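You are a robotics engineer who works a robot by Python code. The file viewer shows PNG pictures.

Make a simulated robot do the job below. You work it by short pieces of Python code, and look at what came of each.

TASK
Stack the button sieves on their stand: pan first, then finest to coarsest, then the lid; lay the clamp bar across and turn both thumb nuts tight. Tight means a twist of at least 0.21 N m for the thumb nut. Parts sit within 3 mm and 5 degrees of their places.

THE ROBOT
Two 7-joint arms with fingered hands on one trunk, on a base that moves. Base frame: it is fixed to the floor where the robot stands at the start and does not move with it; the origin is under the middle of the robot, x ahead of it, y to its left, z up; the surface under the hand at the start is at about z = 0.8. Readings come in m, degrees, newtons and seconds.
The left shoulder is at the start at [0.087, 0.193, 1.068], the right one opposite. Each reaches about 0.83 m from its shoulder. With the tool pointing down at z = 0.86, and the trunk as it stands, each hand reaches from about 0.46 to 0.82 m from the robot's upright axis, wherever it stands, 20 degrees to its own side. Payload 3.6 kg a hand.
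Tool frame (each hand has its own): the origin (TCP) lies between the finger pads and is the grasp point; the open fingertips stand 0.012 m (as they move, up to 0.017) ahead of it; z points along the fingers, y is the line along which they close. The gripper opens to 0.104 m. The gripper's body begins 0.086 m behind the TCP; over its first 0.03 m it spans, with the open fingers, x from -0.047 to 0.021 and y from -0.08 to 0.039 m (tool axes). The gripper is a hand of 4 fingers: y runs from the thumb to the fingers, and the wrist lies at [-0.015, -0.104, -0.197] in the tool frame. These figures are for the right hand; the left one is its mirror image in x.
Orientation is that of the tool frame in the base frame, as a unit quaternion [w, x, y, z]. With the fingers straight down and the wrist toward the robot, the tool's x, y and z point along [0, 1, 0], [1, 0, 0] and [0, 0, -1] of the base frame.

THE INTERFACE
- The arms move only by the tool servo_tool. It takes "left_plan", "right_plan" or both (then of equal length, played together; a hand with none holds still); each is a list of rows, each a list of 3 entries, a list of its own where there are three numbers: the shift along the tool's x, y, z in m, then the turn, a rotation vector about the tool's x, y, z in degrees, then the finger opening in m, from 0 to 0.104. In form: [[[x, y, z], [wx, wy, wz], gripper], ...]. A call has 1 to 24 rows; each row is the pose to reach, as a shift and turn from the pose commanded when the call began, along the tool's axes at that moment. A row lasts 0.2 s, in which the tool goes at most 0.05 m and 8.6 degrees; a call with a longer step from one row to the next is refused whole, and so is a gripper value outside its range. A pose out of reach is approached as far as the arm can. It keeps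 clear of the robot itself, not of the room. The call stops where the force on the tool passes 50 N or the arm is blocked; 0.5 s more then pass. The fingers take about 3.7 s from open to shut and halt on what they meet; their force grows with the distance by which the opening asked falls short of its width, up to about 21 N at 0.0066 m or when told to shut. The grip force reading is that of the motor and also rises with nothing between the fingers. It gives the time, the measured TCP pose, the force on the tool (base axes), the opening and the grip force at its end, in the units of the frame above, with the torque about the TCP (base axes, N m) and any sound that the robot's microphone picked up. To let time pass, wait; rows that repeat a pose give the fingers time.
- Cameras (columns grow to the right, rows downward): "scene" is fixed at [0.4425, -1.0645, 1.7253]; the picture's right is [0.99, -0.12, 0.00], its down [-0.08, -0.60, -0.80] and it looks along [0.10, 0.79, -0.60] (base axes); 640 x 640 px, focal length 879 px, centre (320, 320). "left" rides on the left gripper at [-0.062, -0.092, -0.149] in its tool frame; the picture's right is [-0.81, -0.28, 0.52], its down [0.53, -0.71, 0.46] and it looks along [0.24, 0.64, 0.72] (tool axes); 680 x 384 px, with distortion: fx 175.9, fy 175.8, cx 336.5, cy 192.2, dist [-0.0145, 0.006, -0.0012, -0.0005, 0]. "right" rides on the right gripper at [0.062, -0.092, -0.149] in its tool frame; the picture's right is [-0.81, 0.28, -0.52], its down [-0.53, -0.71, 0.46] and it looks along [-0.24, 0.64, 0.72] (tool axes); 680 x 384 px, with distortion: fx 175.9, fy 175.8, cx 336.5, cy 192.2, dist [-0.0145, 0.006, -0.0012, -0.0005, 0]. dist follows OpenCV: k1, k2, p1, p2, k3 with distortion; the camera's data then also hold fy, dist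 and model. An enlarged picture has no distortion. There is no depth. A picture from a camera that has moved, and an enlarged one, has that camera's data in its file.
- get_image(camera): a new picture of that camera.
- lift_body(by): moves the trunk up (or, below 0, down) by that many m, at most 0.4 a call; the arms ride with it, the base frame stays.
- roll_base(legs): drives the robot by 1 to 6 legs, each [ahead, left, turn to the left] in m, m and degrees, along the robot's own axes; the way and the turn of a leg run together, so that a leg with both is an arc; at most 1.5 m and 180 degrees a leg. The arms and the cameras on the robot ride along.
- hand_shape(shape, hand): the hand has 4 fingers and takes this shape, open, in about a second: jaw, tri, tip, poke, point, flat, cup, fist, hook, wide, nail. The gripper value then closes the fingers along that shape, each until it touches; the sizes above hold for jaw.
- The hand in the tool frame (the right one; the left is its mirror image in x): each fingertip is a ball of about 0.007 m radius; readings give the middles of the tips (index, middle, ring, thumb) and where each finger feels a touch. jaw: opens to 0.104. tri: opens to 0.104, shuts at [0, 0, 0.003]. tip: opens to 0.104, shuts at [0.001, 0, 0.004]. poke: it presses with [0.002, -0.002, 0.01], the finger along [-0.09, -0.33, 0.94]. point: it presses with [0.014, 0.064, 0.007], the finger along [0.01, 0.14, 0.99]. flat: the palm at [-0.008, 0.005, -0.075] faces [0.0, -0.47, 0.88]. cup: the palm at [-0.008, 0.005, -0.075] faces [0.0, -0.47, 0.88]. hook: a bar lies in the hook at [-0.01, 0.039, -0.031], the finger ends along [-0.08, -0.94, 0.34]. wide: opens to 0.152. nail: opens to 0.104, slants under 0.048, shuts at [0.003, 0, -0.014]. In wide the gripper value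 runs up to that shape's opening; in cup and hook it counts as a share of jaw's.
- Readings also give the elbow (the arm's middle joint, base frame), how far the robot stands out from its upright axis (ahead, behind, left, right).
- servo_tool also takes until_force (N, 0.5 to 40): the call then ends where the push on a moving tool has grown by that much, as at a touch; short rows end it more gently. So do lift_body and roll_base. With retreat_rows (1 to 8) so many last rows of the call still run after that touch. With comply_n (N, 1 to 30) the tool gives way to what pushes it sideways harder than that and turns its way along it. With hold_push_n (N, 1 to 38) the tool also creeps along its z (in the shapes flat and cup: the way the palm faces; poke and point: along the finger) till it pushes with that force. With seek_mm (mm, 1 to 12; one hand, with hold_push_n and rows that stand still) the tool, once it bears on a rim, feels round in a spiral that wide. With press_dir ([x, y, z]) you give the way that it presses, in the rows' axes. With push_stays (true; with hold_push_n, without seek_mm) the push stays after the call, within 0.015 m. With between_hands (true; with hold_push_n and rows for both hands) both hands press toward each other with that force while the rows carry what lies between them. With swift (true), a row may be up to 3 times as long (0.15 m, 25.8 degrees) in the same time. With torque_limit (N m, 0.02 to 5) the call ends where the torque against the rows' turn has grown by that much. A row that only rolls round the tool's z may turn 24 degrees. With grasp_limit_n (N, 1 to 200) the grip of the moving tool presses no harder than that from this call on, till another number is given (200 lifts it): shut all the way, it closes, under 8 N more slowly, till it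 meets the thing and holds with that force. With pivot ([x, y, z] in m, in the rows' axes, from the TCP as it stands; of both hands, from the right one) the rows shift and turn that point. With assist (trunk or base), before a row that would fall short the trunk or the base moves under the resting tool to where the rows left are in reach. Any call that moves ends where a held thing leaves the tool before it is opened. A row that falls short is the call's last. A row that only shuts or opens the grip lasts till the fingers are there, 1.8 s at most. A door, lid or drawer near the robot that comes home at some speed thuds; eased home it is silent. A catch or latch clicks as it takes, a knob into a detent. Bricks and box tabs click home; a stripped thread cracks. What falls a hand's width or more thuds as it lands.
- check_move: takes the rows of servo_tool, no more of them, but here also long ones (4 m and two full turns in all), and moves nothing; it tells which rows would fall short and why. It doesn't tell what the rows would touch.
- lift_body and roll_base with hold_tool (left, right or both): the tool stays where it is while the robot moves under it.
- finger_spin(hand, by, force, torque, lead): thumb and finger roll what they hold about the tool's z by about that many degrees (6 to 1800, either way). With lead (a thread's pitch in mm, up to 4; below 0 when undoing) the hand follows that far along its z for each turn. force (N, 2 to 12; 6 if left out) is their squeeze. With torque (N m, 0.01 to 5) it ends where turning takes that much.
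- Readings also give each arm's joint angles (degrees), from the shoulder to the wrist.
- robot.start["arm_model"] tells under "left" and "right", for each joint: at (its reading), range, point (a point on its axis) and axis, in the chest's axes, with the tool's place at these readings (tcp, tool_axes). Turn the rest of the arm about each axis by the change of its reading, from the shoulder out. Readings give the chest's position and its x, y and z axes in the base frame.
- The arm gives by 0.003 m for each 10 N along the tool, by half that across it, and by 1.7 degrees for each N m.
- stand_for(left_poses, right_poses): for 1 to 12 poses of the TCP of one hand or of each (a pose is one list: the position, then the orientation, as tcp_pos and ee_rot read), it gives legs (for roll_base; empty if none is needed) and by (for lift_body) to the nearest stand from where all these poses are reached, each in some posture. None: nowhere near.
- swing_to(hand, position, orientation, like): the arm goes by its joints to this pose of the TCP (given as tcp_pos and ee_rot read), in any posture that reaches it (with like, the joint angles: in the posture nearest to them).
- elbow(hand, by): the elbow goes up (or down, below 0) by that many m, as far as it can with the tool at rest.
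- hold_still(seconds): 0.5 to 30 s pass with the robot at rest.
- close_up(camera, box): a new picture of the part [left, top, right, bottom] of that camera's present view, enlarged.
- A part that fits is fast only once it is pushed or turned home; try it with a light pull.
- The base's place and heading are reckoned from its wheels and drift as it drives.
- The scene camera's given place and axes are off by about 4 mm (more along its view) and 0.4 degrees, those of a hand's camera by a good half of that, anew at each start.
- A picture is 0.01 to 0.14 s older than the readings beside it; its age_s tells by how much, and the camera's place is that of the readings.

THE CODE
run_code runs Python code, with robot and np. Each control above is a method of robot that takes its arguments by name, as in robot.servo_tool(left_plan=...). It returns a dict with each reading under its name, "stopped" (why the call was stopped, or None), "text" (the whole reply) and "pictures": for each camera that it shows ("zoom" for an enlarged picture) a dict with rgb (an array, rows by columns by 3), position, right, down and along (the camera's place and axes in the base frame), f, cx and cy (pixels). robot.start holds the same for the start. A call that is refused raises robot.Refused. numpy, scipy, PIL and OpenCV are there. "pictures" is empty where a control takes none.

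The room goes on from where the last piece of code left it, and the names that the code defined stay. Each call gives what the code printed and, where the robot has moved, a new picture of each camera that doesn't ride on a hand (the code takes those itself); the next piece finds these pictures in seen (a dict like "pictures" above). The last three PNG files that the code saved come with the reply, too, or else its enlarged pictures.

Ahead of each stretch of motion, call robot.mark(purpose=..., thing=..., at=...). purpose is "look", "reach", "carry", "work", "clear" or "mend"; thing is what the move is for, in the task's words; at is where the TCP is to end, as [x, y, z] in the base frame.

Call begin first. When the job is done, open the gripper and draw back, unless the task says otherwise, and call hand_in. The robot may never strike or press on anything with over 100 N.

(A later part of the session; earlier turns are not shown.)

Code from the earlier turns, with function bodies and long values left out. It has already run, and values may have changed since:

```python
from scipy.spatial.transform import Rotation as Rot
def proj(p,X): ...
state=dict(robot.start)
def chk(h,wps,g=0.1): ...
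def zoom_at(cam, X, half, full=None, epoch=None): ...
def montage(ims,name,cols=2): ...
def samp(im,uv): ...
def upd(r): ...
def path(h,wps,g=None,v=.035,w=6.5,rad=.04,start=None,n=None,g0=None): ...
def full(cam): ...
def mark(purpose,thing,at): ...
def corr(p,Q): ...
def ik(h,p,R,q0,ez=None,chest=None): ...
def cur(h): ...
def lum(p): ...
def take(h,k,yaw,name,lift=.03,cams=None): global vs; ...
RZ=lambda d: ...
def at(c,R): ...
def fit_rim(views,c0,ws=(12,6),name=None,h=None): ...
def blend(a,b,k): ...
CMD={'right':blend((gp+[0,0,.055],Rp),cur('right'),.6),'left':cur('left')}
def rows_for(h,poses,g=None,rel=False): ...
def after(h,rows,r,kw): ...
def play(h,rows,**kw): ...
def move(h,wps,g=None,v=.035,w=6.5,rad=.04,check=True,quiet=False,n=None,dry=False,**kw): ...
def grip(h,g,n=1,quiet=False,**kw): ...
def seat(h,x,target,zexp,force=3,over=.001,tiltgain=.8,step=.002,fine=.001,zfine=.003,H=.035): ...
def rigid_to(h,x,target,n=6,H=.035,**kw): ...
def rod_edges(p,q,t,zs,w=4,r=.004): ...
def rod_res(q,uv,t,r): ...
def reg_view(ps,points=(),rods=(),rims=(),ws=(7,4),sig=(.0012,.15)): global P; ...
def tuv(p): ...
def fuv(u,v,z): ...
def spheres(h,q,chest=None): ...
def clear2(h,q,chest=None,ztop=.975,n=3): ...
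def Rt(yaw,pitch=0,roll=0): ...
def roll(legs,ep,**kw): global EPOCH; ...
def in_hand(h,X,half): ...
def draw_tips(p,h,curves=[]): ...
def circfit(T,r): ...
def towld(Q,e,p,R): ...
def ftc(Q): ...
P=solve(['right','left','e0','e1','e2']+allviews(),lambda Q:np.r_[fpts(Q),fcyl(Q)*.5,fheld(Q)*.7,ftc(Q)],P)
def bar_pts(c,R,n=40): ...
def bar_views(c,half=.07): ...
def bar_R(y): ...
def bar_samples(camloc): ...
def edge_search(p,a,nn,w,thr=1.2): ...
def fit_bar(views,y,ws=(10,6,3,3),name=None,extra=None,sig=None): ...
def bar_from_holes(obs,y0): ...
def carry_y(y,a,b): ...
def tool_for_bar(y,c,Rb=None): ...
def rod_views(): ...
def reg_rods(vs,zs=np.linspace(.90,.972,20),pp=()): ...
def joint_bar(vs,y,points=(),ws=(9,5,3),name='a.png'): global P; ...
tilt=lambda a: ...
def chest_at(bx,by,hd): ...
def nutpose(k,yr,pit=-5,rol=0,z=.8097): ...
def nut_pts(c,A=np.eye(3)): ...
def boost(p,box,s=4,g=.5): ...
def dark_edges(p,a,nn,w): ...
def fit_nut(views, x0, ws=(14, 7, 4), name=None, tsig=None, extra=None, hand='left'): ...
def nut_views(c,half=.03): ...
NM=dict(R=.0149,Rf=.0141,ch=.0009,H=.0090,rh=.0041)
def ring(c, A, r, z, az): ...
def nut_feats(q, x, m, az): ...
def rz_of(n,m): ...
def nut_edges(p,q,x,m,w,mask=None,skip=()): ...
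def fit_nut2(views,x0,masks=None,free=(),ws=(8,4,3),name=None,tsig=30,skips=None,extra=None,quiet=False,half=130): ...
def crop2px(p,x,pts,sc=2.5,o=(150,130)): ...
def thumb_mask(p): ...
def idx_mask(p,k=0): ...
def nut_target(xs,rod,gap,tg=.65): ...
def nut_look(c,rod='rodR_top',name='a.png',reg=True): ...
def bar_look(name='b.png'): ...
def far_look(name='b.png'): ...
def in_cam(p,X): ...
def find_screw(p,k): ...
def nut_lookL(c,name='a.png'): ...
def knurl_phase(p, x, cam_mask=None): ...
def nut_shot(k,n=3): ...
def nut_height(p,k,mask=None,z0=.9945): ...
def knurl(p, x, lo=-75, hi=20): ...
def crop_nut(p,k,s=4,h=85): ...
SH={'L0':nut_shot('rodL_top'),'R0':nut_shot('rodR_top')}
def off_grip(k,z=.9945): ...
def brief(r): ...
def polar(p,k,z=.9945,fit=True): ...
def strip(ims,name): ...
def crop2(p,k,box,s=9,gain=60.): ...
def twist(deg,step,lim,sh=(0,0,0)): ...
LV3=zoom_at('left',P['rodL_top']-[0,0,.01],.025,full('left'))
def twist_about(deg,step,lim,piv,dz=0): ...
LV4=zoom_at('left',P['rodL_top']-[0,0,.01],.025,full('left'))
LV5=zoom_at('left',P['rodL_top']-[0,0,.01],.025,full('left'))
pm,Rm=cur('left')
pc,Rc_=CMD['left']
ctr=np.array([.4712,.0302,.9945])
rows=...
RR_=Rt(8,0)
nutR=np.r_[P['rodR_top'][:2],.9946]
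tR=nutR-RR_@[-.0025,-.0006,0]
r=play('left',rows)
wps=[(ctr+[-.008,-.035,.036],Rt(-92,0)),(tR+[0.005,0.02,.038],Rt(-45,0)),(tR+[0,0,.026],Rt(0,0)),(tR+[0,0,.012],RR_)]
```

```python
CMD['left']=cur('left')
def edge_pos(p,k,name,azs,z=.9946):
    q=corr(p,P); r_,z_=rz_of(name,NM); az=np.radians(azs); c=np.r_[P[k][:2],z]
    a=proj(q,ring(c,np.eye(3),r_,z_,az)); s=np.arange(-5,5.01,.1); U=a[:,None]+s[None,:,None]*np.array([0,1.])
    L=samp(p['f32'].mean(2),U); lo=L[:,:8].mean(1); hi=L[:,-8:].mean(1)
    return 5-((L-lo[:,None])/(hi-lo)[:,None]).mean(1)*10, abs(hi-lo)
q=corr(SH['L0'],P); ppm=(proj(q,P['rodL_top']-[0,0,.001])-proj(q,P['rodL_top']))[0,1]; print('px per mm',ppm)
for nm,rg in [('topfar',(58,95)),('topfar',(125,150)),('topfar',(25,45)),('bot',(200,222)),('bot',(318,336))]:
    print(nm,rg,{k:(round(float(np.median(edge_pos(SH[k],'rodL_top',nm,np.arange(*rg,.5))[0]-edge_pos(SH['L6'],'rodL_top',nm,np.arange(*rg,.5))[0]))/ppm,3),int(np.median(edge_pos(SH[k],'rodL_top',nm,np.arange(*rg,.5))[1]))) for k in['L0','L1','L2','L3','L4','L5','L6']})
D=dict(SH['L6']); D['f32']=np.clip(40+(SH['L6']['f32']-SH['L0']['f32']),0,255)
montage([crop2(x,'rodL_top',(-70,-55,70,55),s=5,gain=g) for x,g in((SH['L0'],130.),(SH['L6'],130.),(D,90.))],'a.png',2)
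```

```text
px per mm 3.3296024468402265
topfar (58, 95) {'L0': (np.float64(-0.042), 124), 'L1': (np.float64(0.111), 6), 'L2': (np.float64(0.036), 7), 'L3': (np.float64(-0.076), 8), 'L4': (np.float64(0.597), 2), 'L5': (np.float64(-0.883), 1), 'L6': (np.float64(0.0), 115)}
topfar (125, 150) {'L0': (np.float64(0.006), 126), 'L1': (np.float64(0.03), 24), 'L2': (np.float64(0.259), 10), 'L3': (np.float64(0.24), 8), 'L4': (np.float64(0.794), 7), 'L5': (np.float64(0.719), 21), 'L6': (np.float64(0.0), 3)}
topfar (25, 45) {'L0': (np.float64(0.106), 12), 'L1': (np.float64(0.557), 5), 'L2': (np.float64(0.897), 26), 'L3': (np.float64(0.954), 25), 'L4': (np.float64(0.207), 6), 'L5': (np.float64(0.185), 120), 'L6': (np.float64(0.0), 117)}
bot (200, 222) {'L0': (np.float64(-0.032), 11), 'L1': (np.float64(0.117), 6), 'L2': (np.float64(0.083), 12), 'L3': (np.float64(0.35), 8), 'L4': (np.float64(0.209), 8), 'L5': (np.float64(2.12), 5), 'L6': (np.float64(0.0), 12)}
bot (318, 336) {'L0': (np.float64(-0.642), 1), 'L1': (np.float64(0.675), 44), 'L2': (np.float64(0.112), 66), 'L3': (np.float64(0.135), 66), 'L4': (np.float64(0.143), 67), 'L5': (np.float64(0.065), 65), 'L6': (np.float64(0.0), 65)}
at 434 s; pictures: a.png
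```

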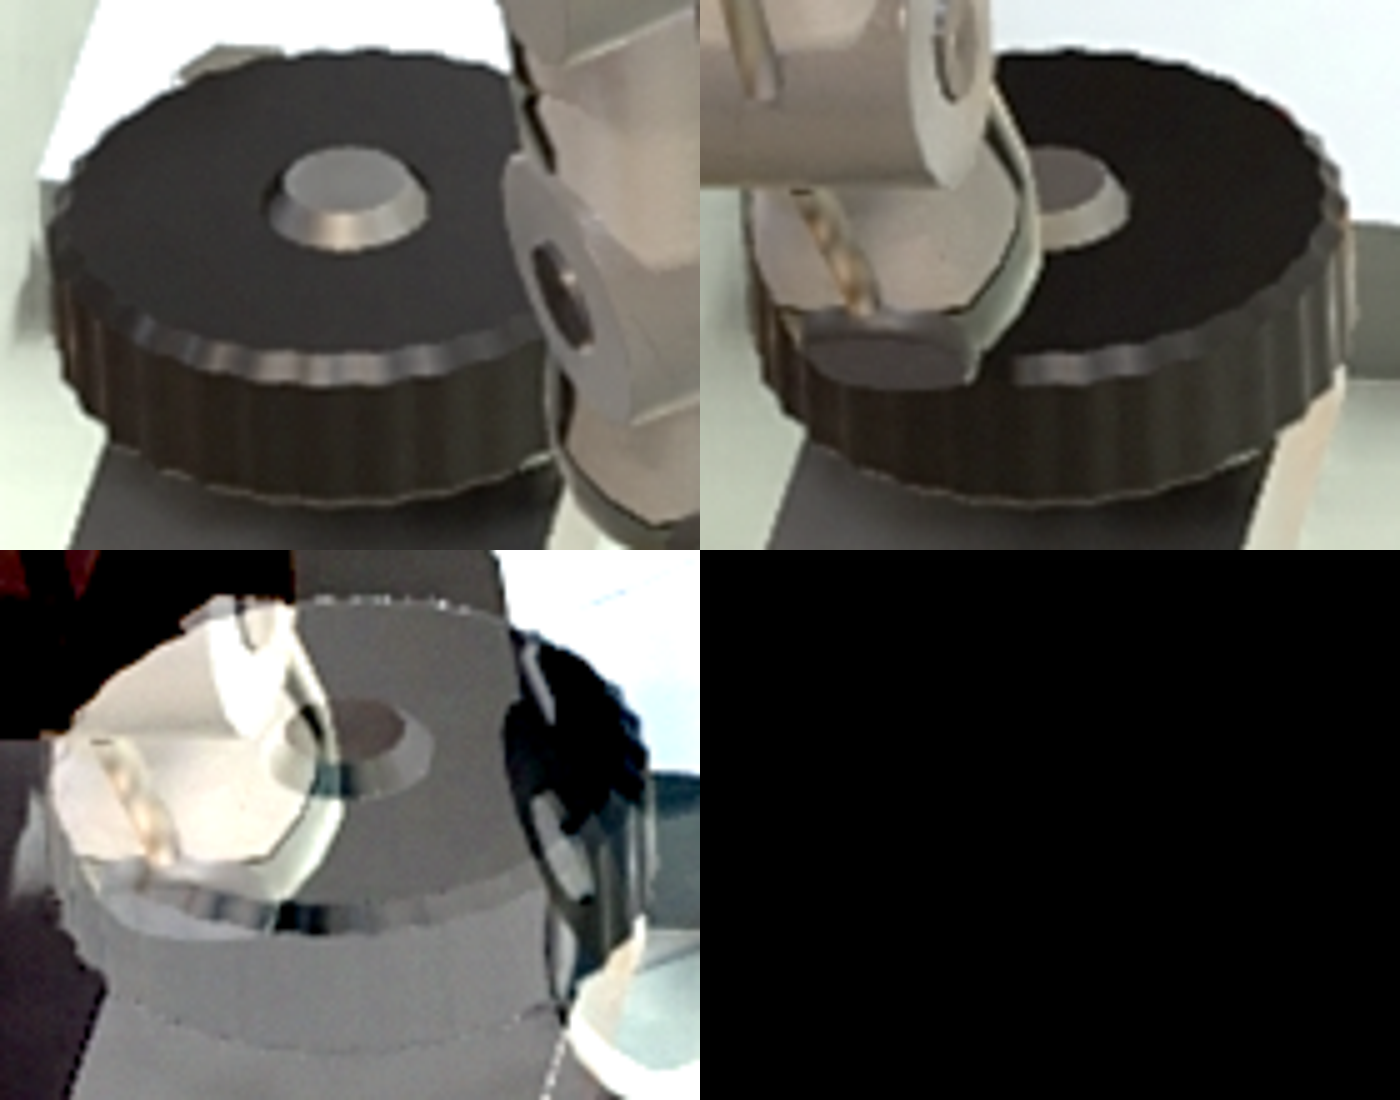

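```python
mark('reach','thumb nut',tR)
poses=path('left',wps,w=7.6,start=CMD['left']); q=np.array(state['left_joint angles']); worst=1
for p,R in poses+[(tR,RR_)]:
    q,e,el=ik('left',p,R,q); worst=min(worst,clear2('left',q,ztop=.982,n=1)[0][0])
print(worst,q,el)
assert worst>.03
r=move('left',wps,g=.042,w=7.6)
p1,Rc=cur('left'); print(p1-tR)
SH['L7']=nut_shot('rodL_top')
pz=zoom_at('left',nutR,.035,full('left')); ps=zoom_at('scene',nutR,.035)
montage([draw_tips(p,'left',[(proj(corr(p,P),nut_pts(nutR)),'cyan')]) for p in (pz,ps)],'a.png')
```

```text
0.059 [ 149.   19.  -86.  125.   91. -114.  135.] [0.503 0.126 1.196]
  measured - commanded mm [-1.  -0.3 -0.5] deg [-0.15 -0.18  0.11]
stopped: None
  t: 437.9
  left_tcp_pos: [0.4362, -0.1059, 1.0063]
  left_ee_rot: [0.002, 0.652, 0.759, 0.0]
  left_contact_force: [0.0, -0.1, -0.4]
  left_torque: [-0.01, 0.0, 0.0]
  left_finger_gap: 0.0432
  left_grip_force: 0.0
  left_shape: tip
  left_fingertips: [[0.0009, 0.0287, 0.0043], [0.0072, -0.0035, -0.0469], [0.0248, -0.0068, -0.056], [0.0001, -0.0286, 0.0033]]
  left_joint angles: [155.9, 19.4, -90.1, 123.8, 94.5, -109.4, 134.1]
  left_elbow: [0.4859, 0.1385, 1.2255]
  left joints allow a turn about the tool's z of: [280.0, -60.0]
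  robot x, y, heading: [0.0578, 0.0473, -25.9]
  chest position: [0.1226, 0.0148, 1.0784]
[-0.001  -0.0003  0.0115]
at 438 s; pictures: scene, a.png
```

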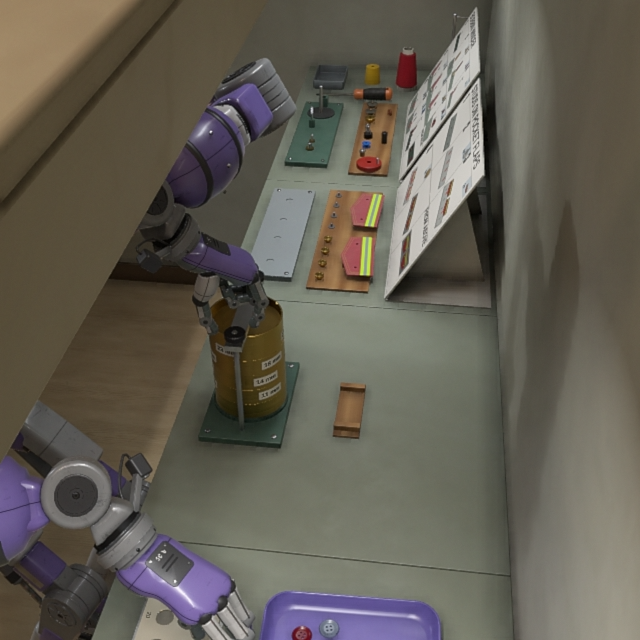

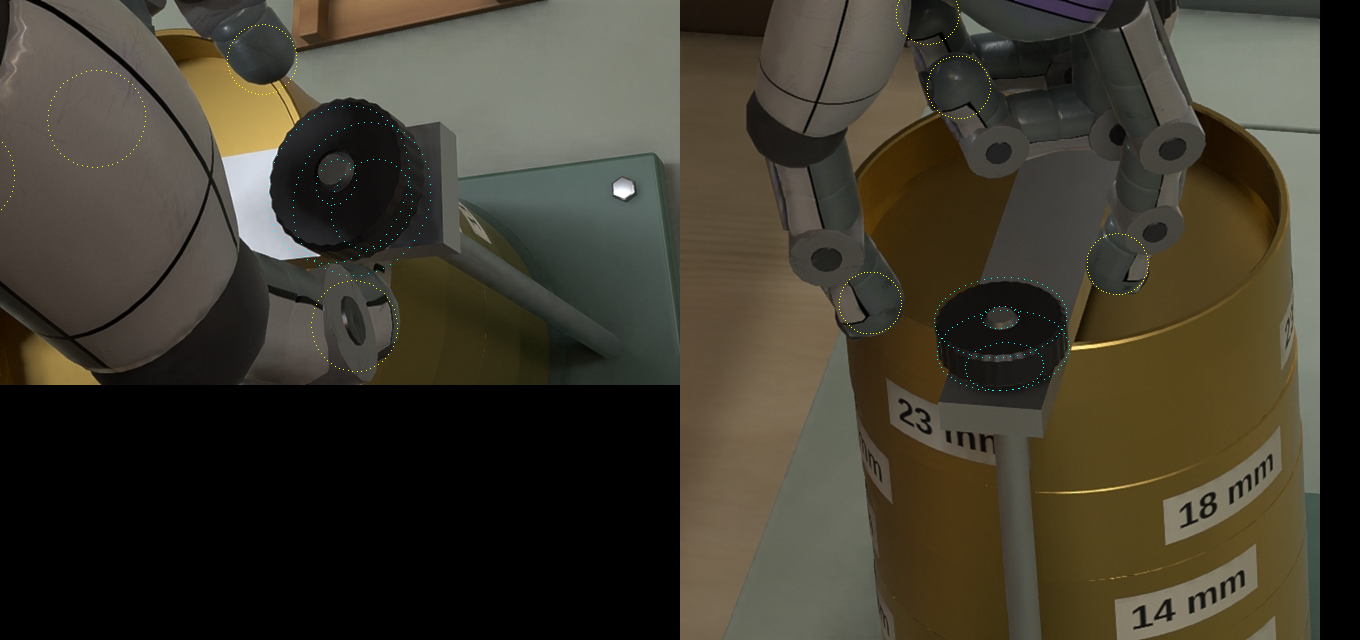

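```python
CMD['left']=blend(CMD['left'],cur('left'),.4)
tg=tR+[.0003,-.0004,-.0005]
poses=path('left',[(tg,RR_)],n=4,start=CMD['left'])+[(tg,RR_)]*4
r=play('left',rows_for('left',poses,g=[.042,.04,.038,.036,.036,0,0,0]),grasp_limit_n=200); brief(r)
off_grip('rodR_top',.9946)
SH['R2']=nut_shot('rodR_top')
montage([crop_nut(SH['R1'],'rodR_top'),crop_nut(SH['R2'],'rodR_top')],'a.png')
```

```text
measured - commanded mm [-0.6  2.8 -1. ] deg [ 0.02 -0.33  0.19]
None | yaw 8.2 p [ 0.4358 -0.1042  0.9931] F [0.5, 3.3, 0.1] [0.42, 1.18, -0.01] T [0.02, -0.06, 0.08] grip 20.8 0.0249
     ['left_fingertips: [[-0.0031, 0.0169, 0.0035], [0.0091, -0.0041, -0.0559], [0.0259, -0.0068, -0.0635], [0.0001, -0.0201, 0.0025]]', 'left_touch: [[-0.0032, 0.0131, 0.0045], -, -, [-0.0015, -0.0156, 0.0014]]']
nut top in tool by camera [-0.0043  0.     -0.0013] [-0.0051 -0.0012 -0.0033] by reading [-0.0049 -0.0006 -0.0015]
at 441 s; pictures: scene, b.png, a.png
```

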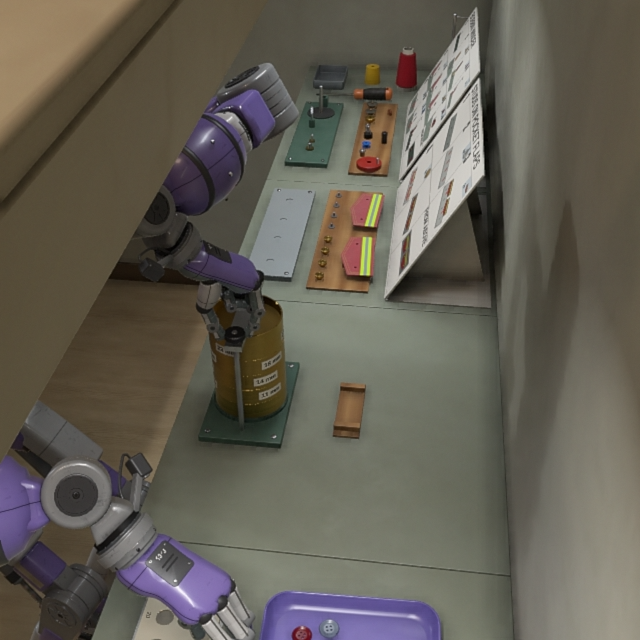

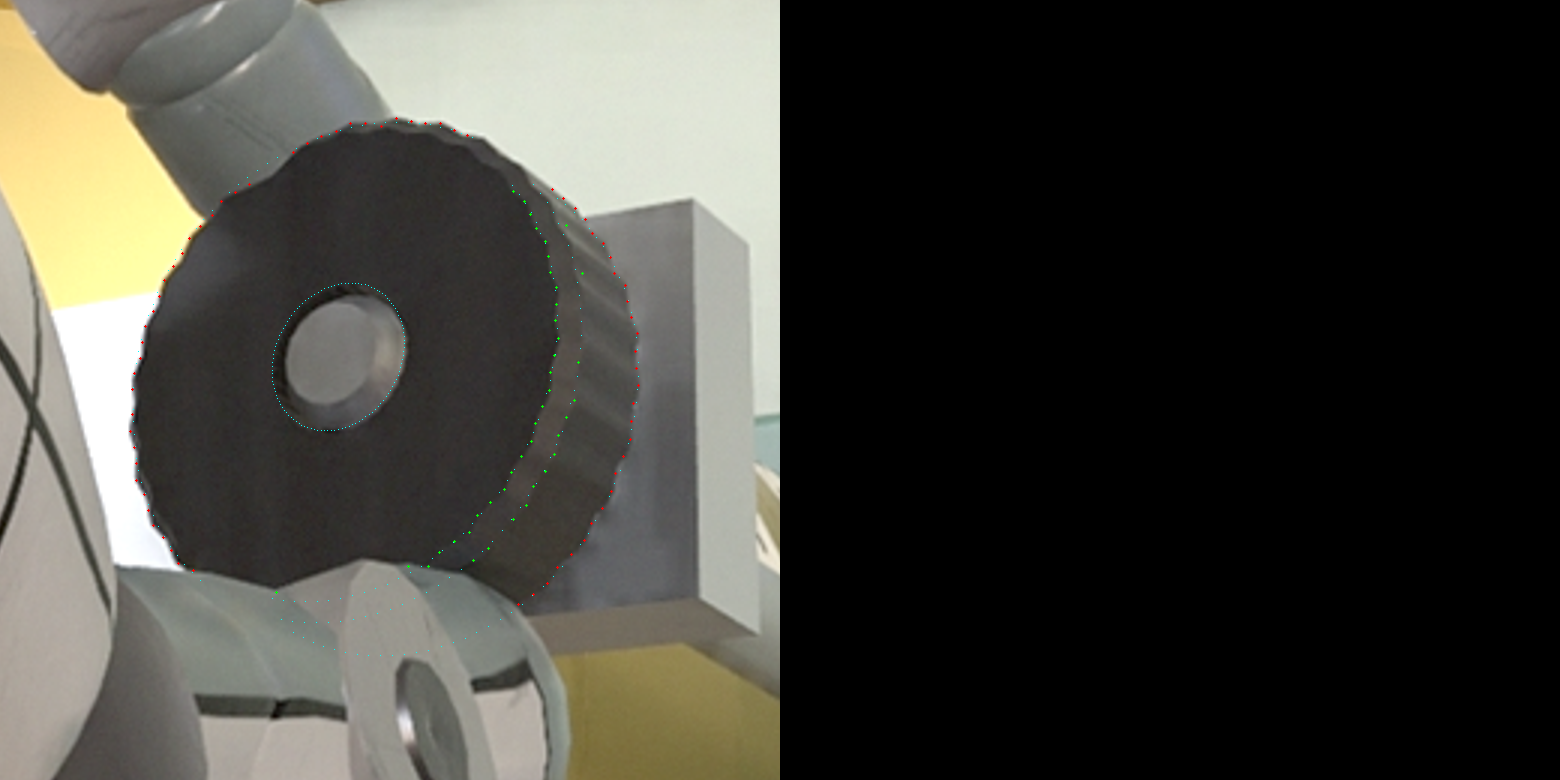

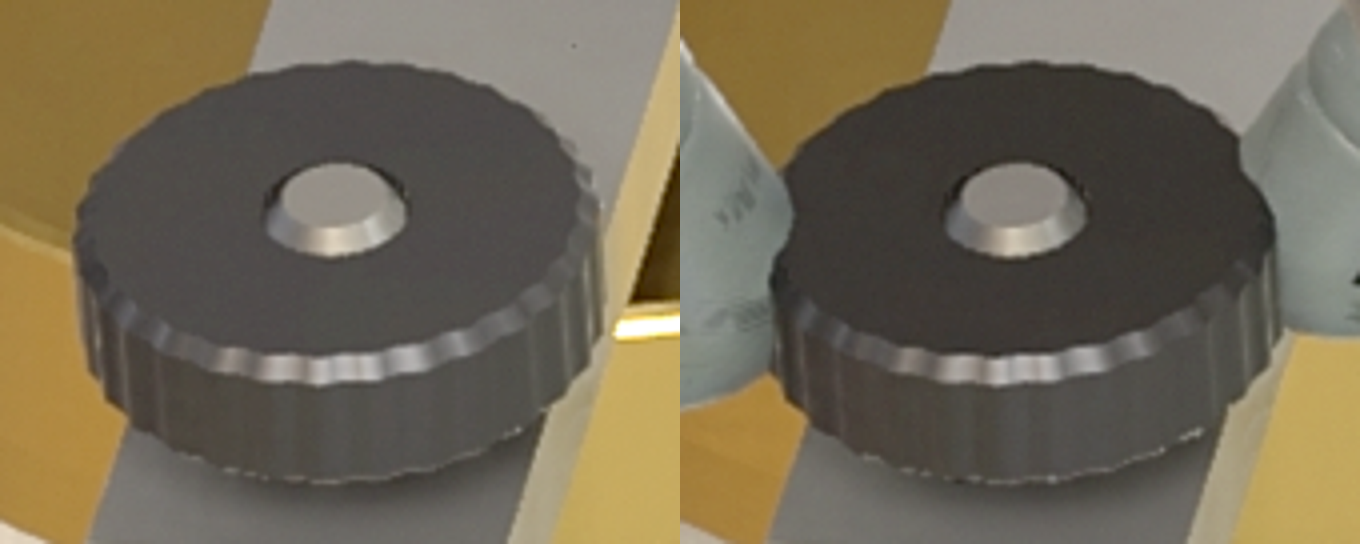

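```python
mark('work','thumb nut',tR)
CMD['left']=cur('left')
r=twist_about(48,2,.22,(-.0043,-.0006,0),.001)
SH['R3']=nut_shot('rodR_top')
r=upd(robot.hold_still(seconds=.5)); brief(r)
q=corr(SH['R1'],P); ppmR=(proj(q,P['rodR_top']-[0,0,.001])-proj(q,P['rodR_top']))[0,1]
def sink(a,b,k='rodR_top',ppm_=None):
    out=[]
    for nm,rg in [('topfar',(55,80)),('topfar',(80,105)),('topfar',(105,130)),('topfar',(130,150)),('bot',(205,230)),('bot',(240,265)),('bot',(265,290)),('bot',(315,340))]:
        e1,c1=edge_pos(SH[a],k,nm,np.arange(*rg,.5)); e2,c2=edge_pos(SH[b],k,nm,np.arange(*rg,.5))
        out.append((rg[0],round(float(np.median(e2-e1))/(ppm_ or ppmR),3),int(np.median(c1)),int(np.median(c2))))
    print(a,'->',b,out)
sink('R1','R2'); sink('R1','R3')
montage([crop_nut(SH['R2'],'rodR_top'),crop_nut(SH['R3'],'rodR_top')],'a.png')
```

```text
measured - commanded mm [2.4 0.6 1.2] deg [ 0.12 -0.07  0.42]
None | yaw -39.4 p [ 0.4414 -0.105   0.9953] F [3.3, 7.1, -1.8] None T [0.03, -0.04, 0.13] grip 21.6 0.0229
     ['left_fingertips: [[-0.0023, 0.0171, 0.0042], [0.0093, -0.0024, -0.0589], [0.0264, -0.0049, -0.0665], [-0.0019, -0.02, 0.0024]]', 'left_touch: [[-0.0043, 0.0125, 0.0037], -, -, [-0.0032, -0.0154, 0.0028]]']
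     twist about the rod 0.156
None | yaw -39.4 p [ 0.4414 -0.105   0.9953] F [4.0, 7.3, -1.9] [3.31, 7.17, -2.17] T [-0.01, 0.0, 0.14] grip 21.0 0.0229
     ['left_fingertips: [[-0.0023, 0.0171, 0.0042], [0.0093, -0.0024, -0.0589], [0.0264, -0.0049, -0.0665], [-0.0019, -0.02, 0.0024]]', 'left_touch: [[-0.0033, 0.0129, 0.0041], -, -, [-0.0027, -0.0164, 0.0033]]']
R1 -> R2 [(55, np.float64(0.048), 36, 46), (80, np.float64(0.05), 36, 46), (105, np.float64(0.065), 15, 22), (130, np.float64(0.008), 14, 21), (205, np.float64(0.056), 13, 14), (240, np.float64(-0.236), 1, 3), (265, np.float64(0.226), 3, 3), (315, np.float64(0.039), 33, 34)]
R1 -> R3 [(55, np.float64(0.143), 36, 49), (80, np.float64(0.136), 36, 48), (105, np.float64(0.205), 15, 22), (130, np.float64(0.969), 14, 38), (205, np.float64(0.178), 13, 10), (240, np.float64(-0.561), 1, 1), (265, np.float64(0.48), 3, 2), (315, np.float64(-1.231), 33, 14)]
at 447 s; pictures: scene, a.png
```

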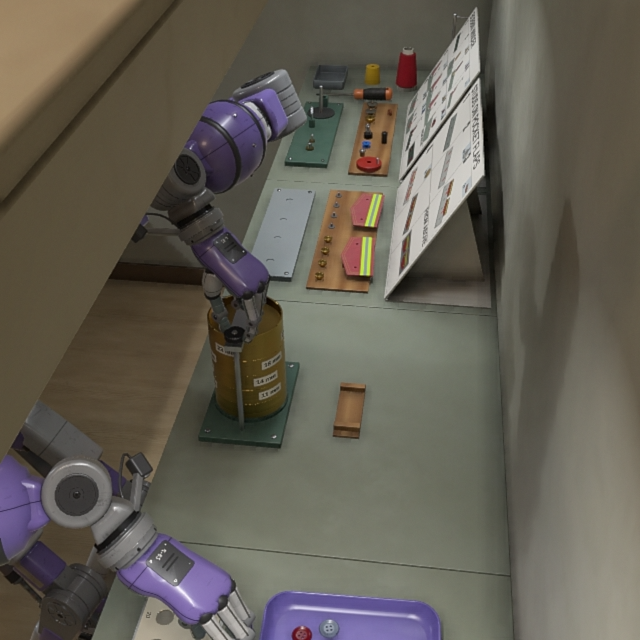

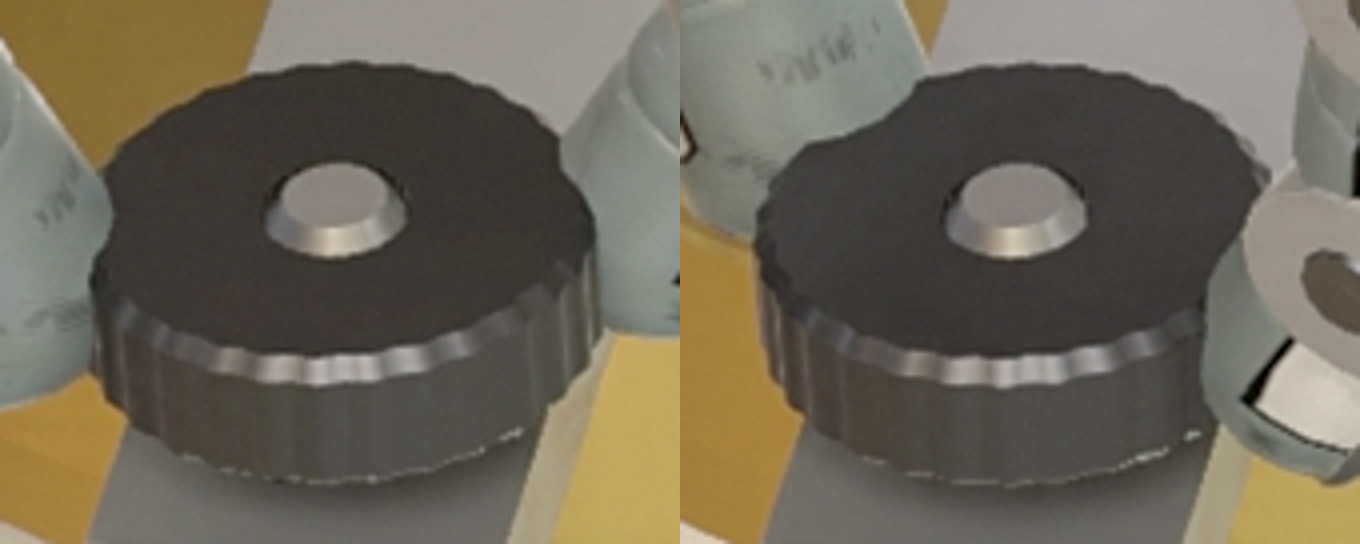

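```python
r=twist_about(16,2,.17,(-.004,-.012,0),-.0003)
SH['R4']=nut_shot('rodR_top')
r=upd(robot.hold_still(seconds=.5)); brief(r)
sink('R1','R4')
montage([crop_nut(SH['R3'],'rodR_top'),crop_nut(SH['R4'],'rodR_top')],'a.png')
off_grip('rodR_top',.9944)
```

```text
measured - commanded mm [ 4.   0.2 -0. ] deg [0.28 0.08 0.48]
None | yaw -55.2 p [ 0.4421 -0.1082  0.9942] F [7.0, 9.0, 0.2] None T [0.04, -0.03, 0.15] grip 21.4 0.0229
     ['left_fingertips: [[-0.0018, 0.0156, 0.0044], [0.0093, -0.0024, -0.0589], [0.0264, -0.0049, -0.0665], [-0.0023, -0.0209, 0.0031]]', 'left_touch: [[-0.0043, 0.0125, 0.0046], -, -, [-0.0027, -0.0164, 0.0032]]']
     twist about the rod 0.200
None | yaw -55.3 p [ 0.442  -0.1083  0.9942] F [7.5, 8.8, 0.5] [7.61, 9.09, 0.37] T [0.04, -0.03, 0.19] grip 21.0 0.0229
     ['left_fingertips: [[-0.0021, 0.0168, 0.0042], [0.0093, -0.0024, -0.0589], [0.0264, -0.0049, -0.0665], [-0.0023, -0.0209, 0.0031]]', 'left_touch: [[-0.0041, 0.0126, 0.0035], -, -, [-0.002, -0.0164, 0.0034]]']
R1 -> R4 [(55, np.float64(0.171), 36, 45), (80, np.float64(0.224), 36, 37), (105, np.float64(1.351), 15, 12), (130, np.float64(0.169), 14, 32), (205, np.float64(0.104), 13, 11), (240, np.float64(-0.534), 1, 1), (265, np.float64(1.097), 3, 1), (315, np.float64(-0.155), 33, 26)]
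nut top in tool by camera [-0.0059 -0.0014 -0.0017] [-0.0064 -0.0021 -0.003 ] by reading [-0.0055 -0.0029 -0.0002]
at 449 s; pictures: scene, a.png, b.png
```

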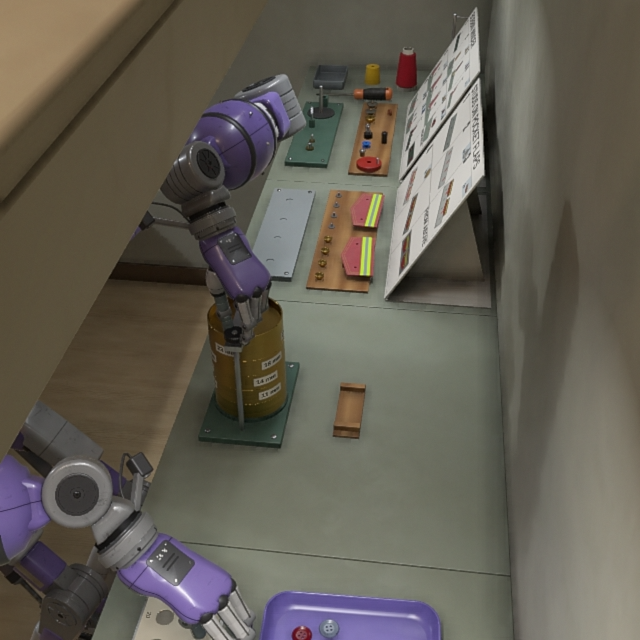

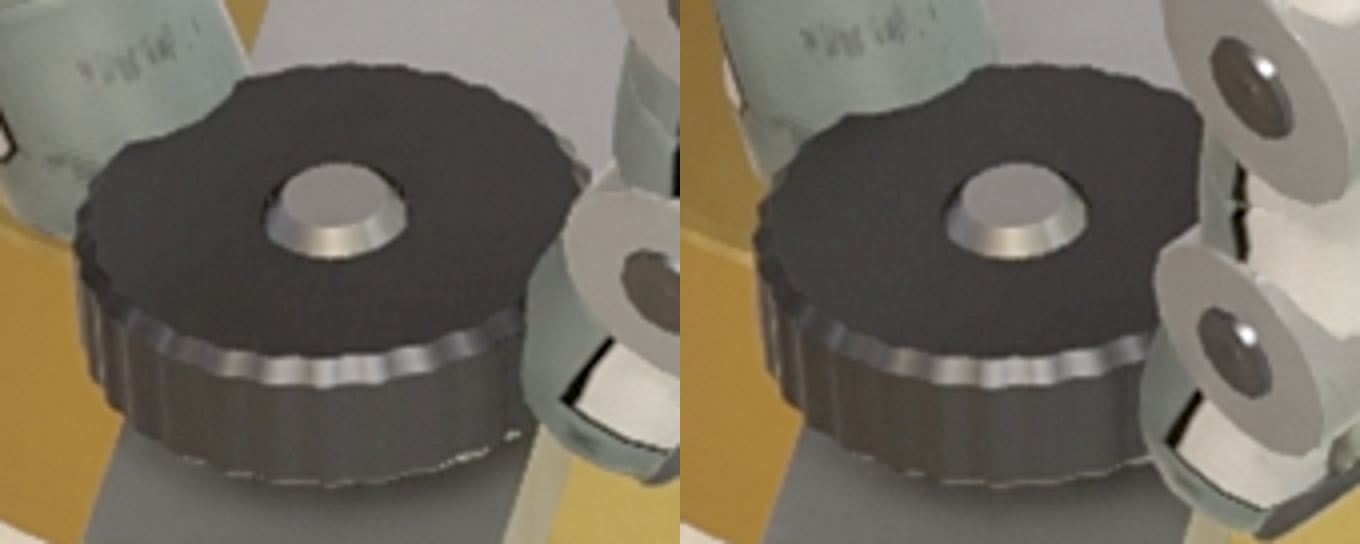

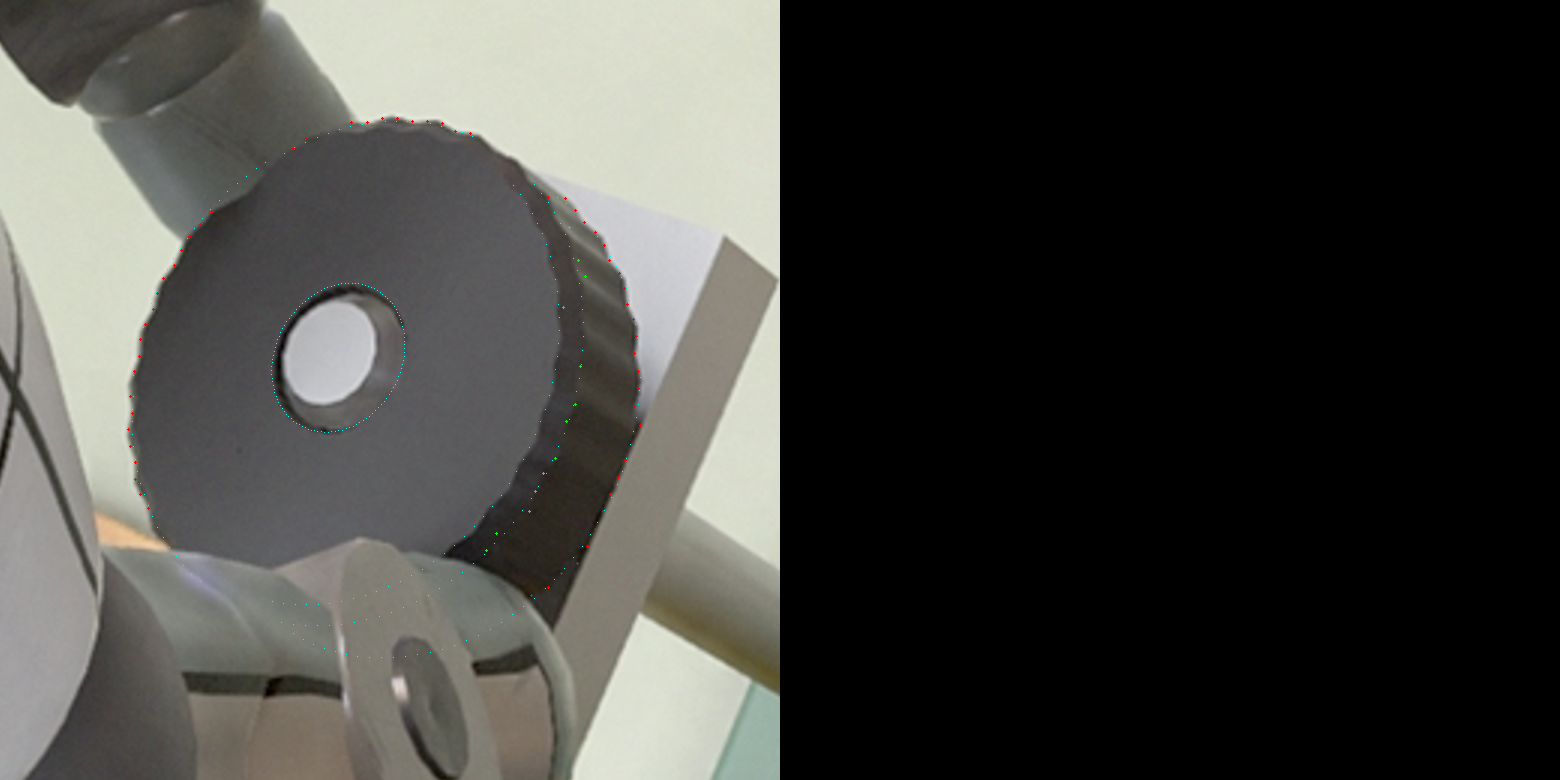

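```python
r=twist_about(12,1.5,.13,(-.005,-.010,0),.0007)
SH['R5']=nut_shot('rodR_top')
r=upd(robot.hold_still(seconds=.5)); brief(r)
sink('R1','R5'); sink('R4','R5')
montage([crop_nut(SH['R4'],'rodR_top'),crop_nut(SH['R5'],'rodR_top')],'a.png')
off_grip('rodR_top',.9944)
```

```text
measured - commanded mm [-0.8 -0.6 -1.3] deg [-0.29  0.15 -0.23]
None | yaw -67.7 p [ 0.4374 -0.1109  0.9936] F [1.6, 5.1, 0.0] None T [0.01, -0.02, -0.06] grip 20.6 0.0219
     ['left_fingertips: [[-0.0014, 0.0163, 0.0037], [0.0093, -0.0024, -0.0589], [0.0264, -0.0049, -0.0665], [0.0001, -0.0211, 0.0025]]', 'left_touch: [[-0.0009, 0.0114, 0.0029], -, -, [0.0005, -0.0164, 0.0027]]']
     twist about the rod -0.049
None | yaw -68.0 p [ 0.4371 -0.111   0.9935] F [1.5, 5.4, -1.0] [2.21, 4.69, 0.2] T [0.02, -0.02, -0.03] grip 20.9 0.0217
     ['left_fingertips: [[-0.0014, 0.0163, 0.0037], [0.0093, -0.0024, -0.0589], [0.0264, -0.0049, -0.0665], [0.0013, -0.0223, 0.0037]]', 'left_touch: [[-0.0003, 0.0126, 0.0033], -, -, [0.0009, -0.0171, 0.0025]]']
R1 -> R5 [(55, np.float64(0.615), 36, 16), (80, np.float64(0.675), 36, 2), (105, np.float64(1.226), 15, 23), (130, np.float64(0.224), 14, 31), (205, np.float64(0.212), 13, 11), (240, np.float64(-0.295), 1, 5), (265, np.float64(-0.082), 3, 10), (315, np.float64(0.191), 33, 4)]
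R4 -> R5 [(55, np.float64(0.381), 45, 16), (80, np.float64(0.192), 37, 2), (105, np.float64(-0.307), 12, 23), (130, np.float64(0.001), 32, 31), (205, np.float64(0.171), 11, 11), (240, np.float64(0.946), 1, 5), (265, np.float64(-1.251), 1, 10), (315, np.float64(-0.272), 26, 4)]
nut top in tool by camera [-0.0003 -0.0011  0.0002] [-0.001  -0.002  -0.0014] by reading [-0.0005 -0.0022 -0.0009]
at 451 s; pictures: scene, a.png, b.png
```

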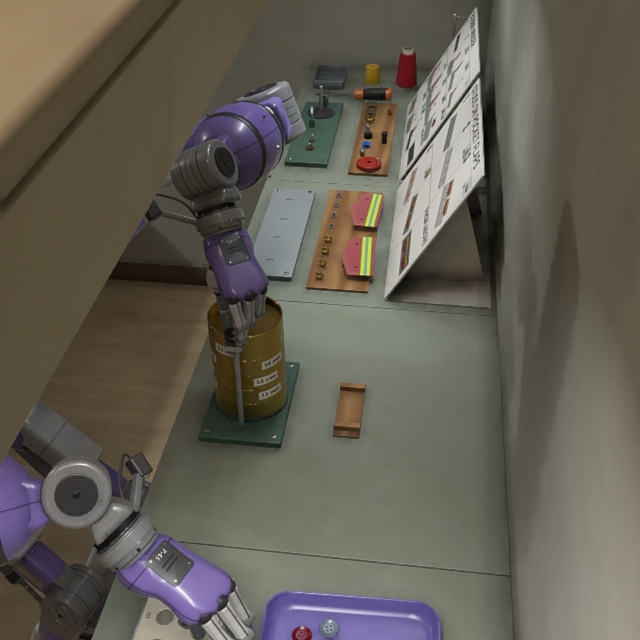

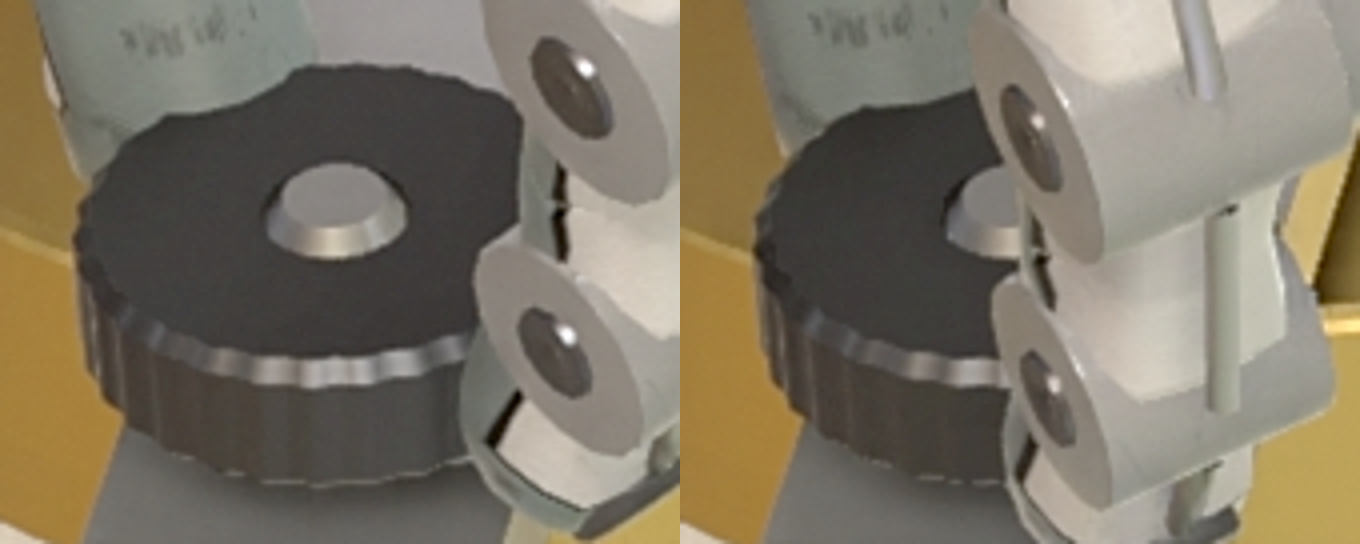

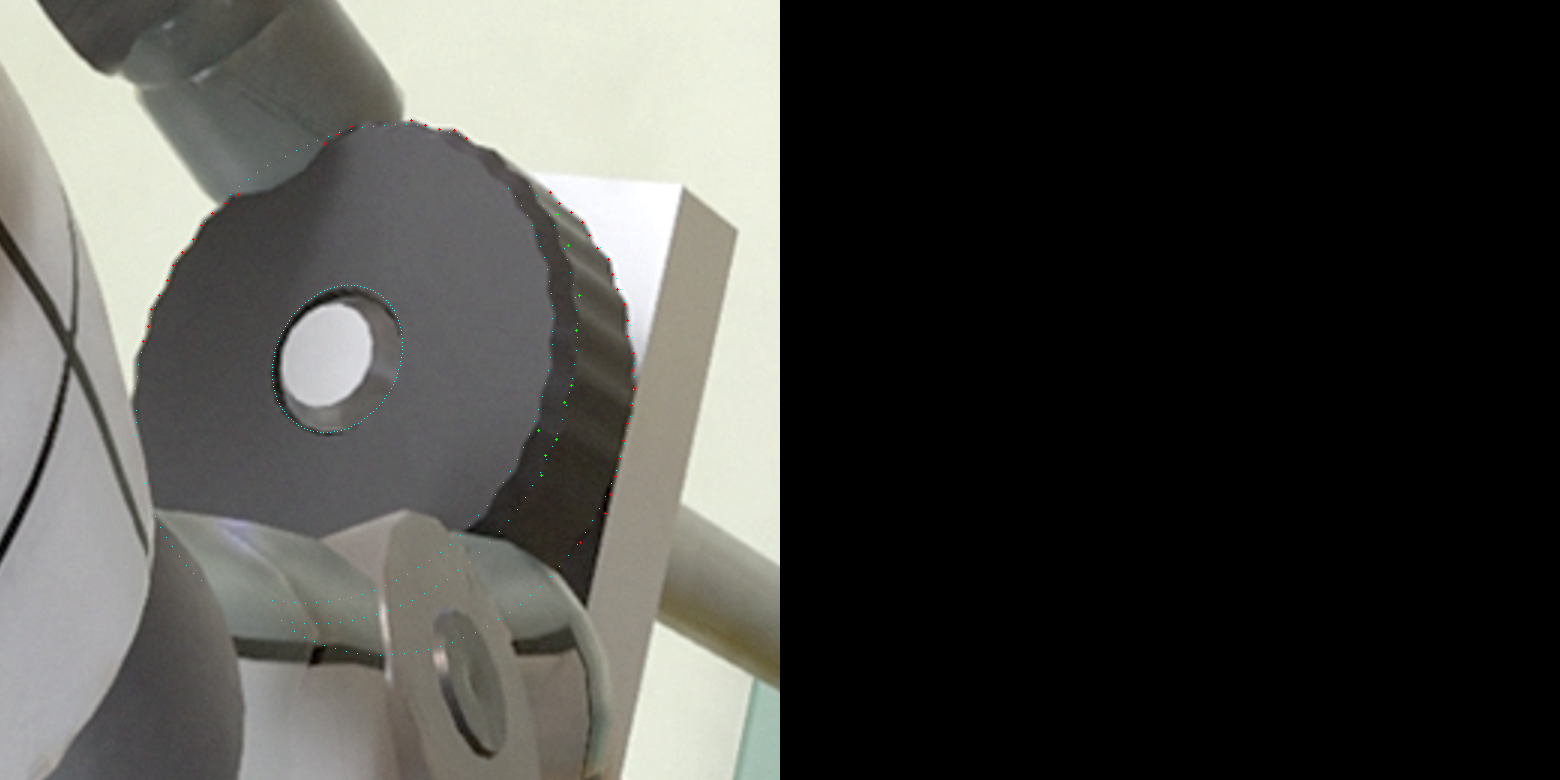

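```python
CMD['left']=cur('left')
r=twist_about(30,1.5,.33,(-.0005,.002,0),.0015)
SH['R6']=nut_shot('rodR_top')
r=upd(robot.hold_still(seconds=.5)); brief(r)
sink('R1','R6')
montage([crop_nut(SH['R5'],'rodR_top'),crop_nut(SH['R6'],'rodR_top')],'a.png')
off_grip('rodR_top',.9944)
```

```text
measured - commanded mm [-4.8 -0.3 -0.5] deg [ 0.19  0.45 -0.05]
None | yaw -98.0 p [ 0.4334 -0.1114  0.9945] F [-9.7, 5.8, -2.2] None T [-0.01, 0.0, 0.15] grip 21.3 0.0238
     ['left_fingertips: [[-0.0119, 0.0087, 0.0019], [0.0093, -0.0024, -0.0589], [0.0264, -0.0049, -0.0665], [-0.0029, -0.0212, 0.0028]]', 'left_touch: [[-0.0083, 0.0062, 0.0021], -, -, [-0.0012, -0.0167, 0.0028]]']
     twist about the rod 0.113
None | yaw -98.0 p [ 0.4337 -0.1116  0.9943] F [-10.2, 5.4, -0.3] [-9.97, 5.95, -1.02] T [-0.03, 0.03, 0.12] grip 20.9 0.0238
     ['left_fingertips: [[-0.0119, 0.0087, 0.0019], [0.0093, -0.0024, -0.0589], [0.0264, -0.0049, -0.0665], [-0.0029, -0.0212, 0.0028]]', 'left_touch: [[-0.0099, 0.0064, 0.0014], -, -, [-0.0018, -0.0153, 0.0038]]']
R1 -> R6 [(55, np.float64(0.204), 36, 23), (80, np.float64(0.909), 36, 10), (105, np.float64(0.213), 15, 26), (130, np.float64(0.341), 14, 23), (205, np.float64(-0.128), 13, 12), (240, np.float64(-0.508), 1, 3), (265, np.float64(0.533), 3, 3), (315, np.float64(0.395), 33, 32)]
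nut top in tool by camera [ 0.002  -0.0012  0.0006] [ 0.0006 -0.003  -0.0025] by reading [ 0.0018 -0.0027 -0.0001]
at 457 s; pictures: scene, a.png, b.png
```

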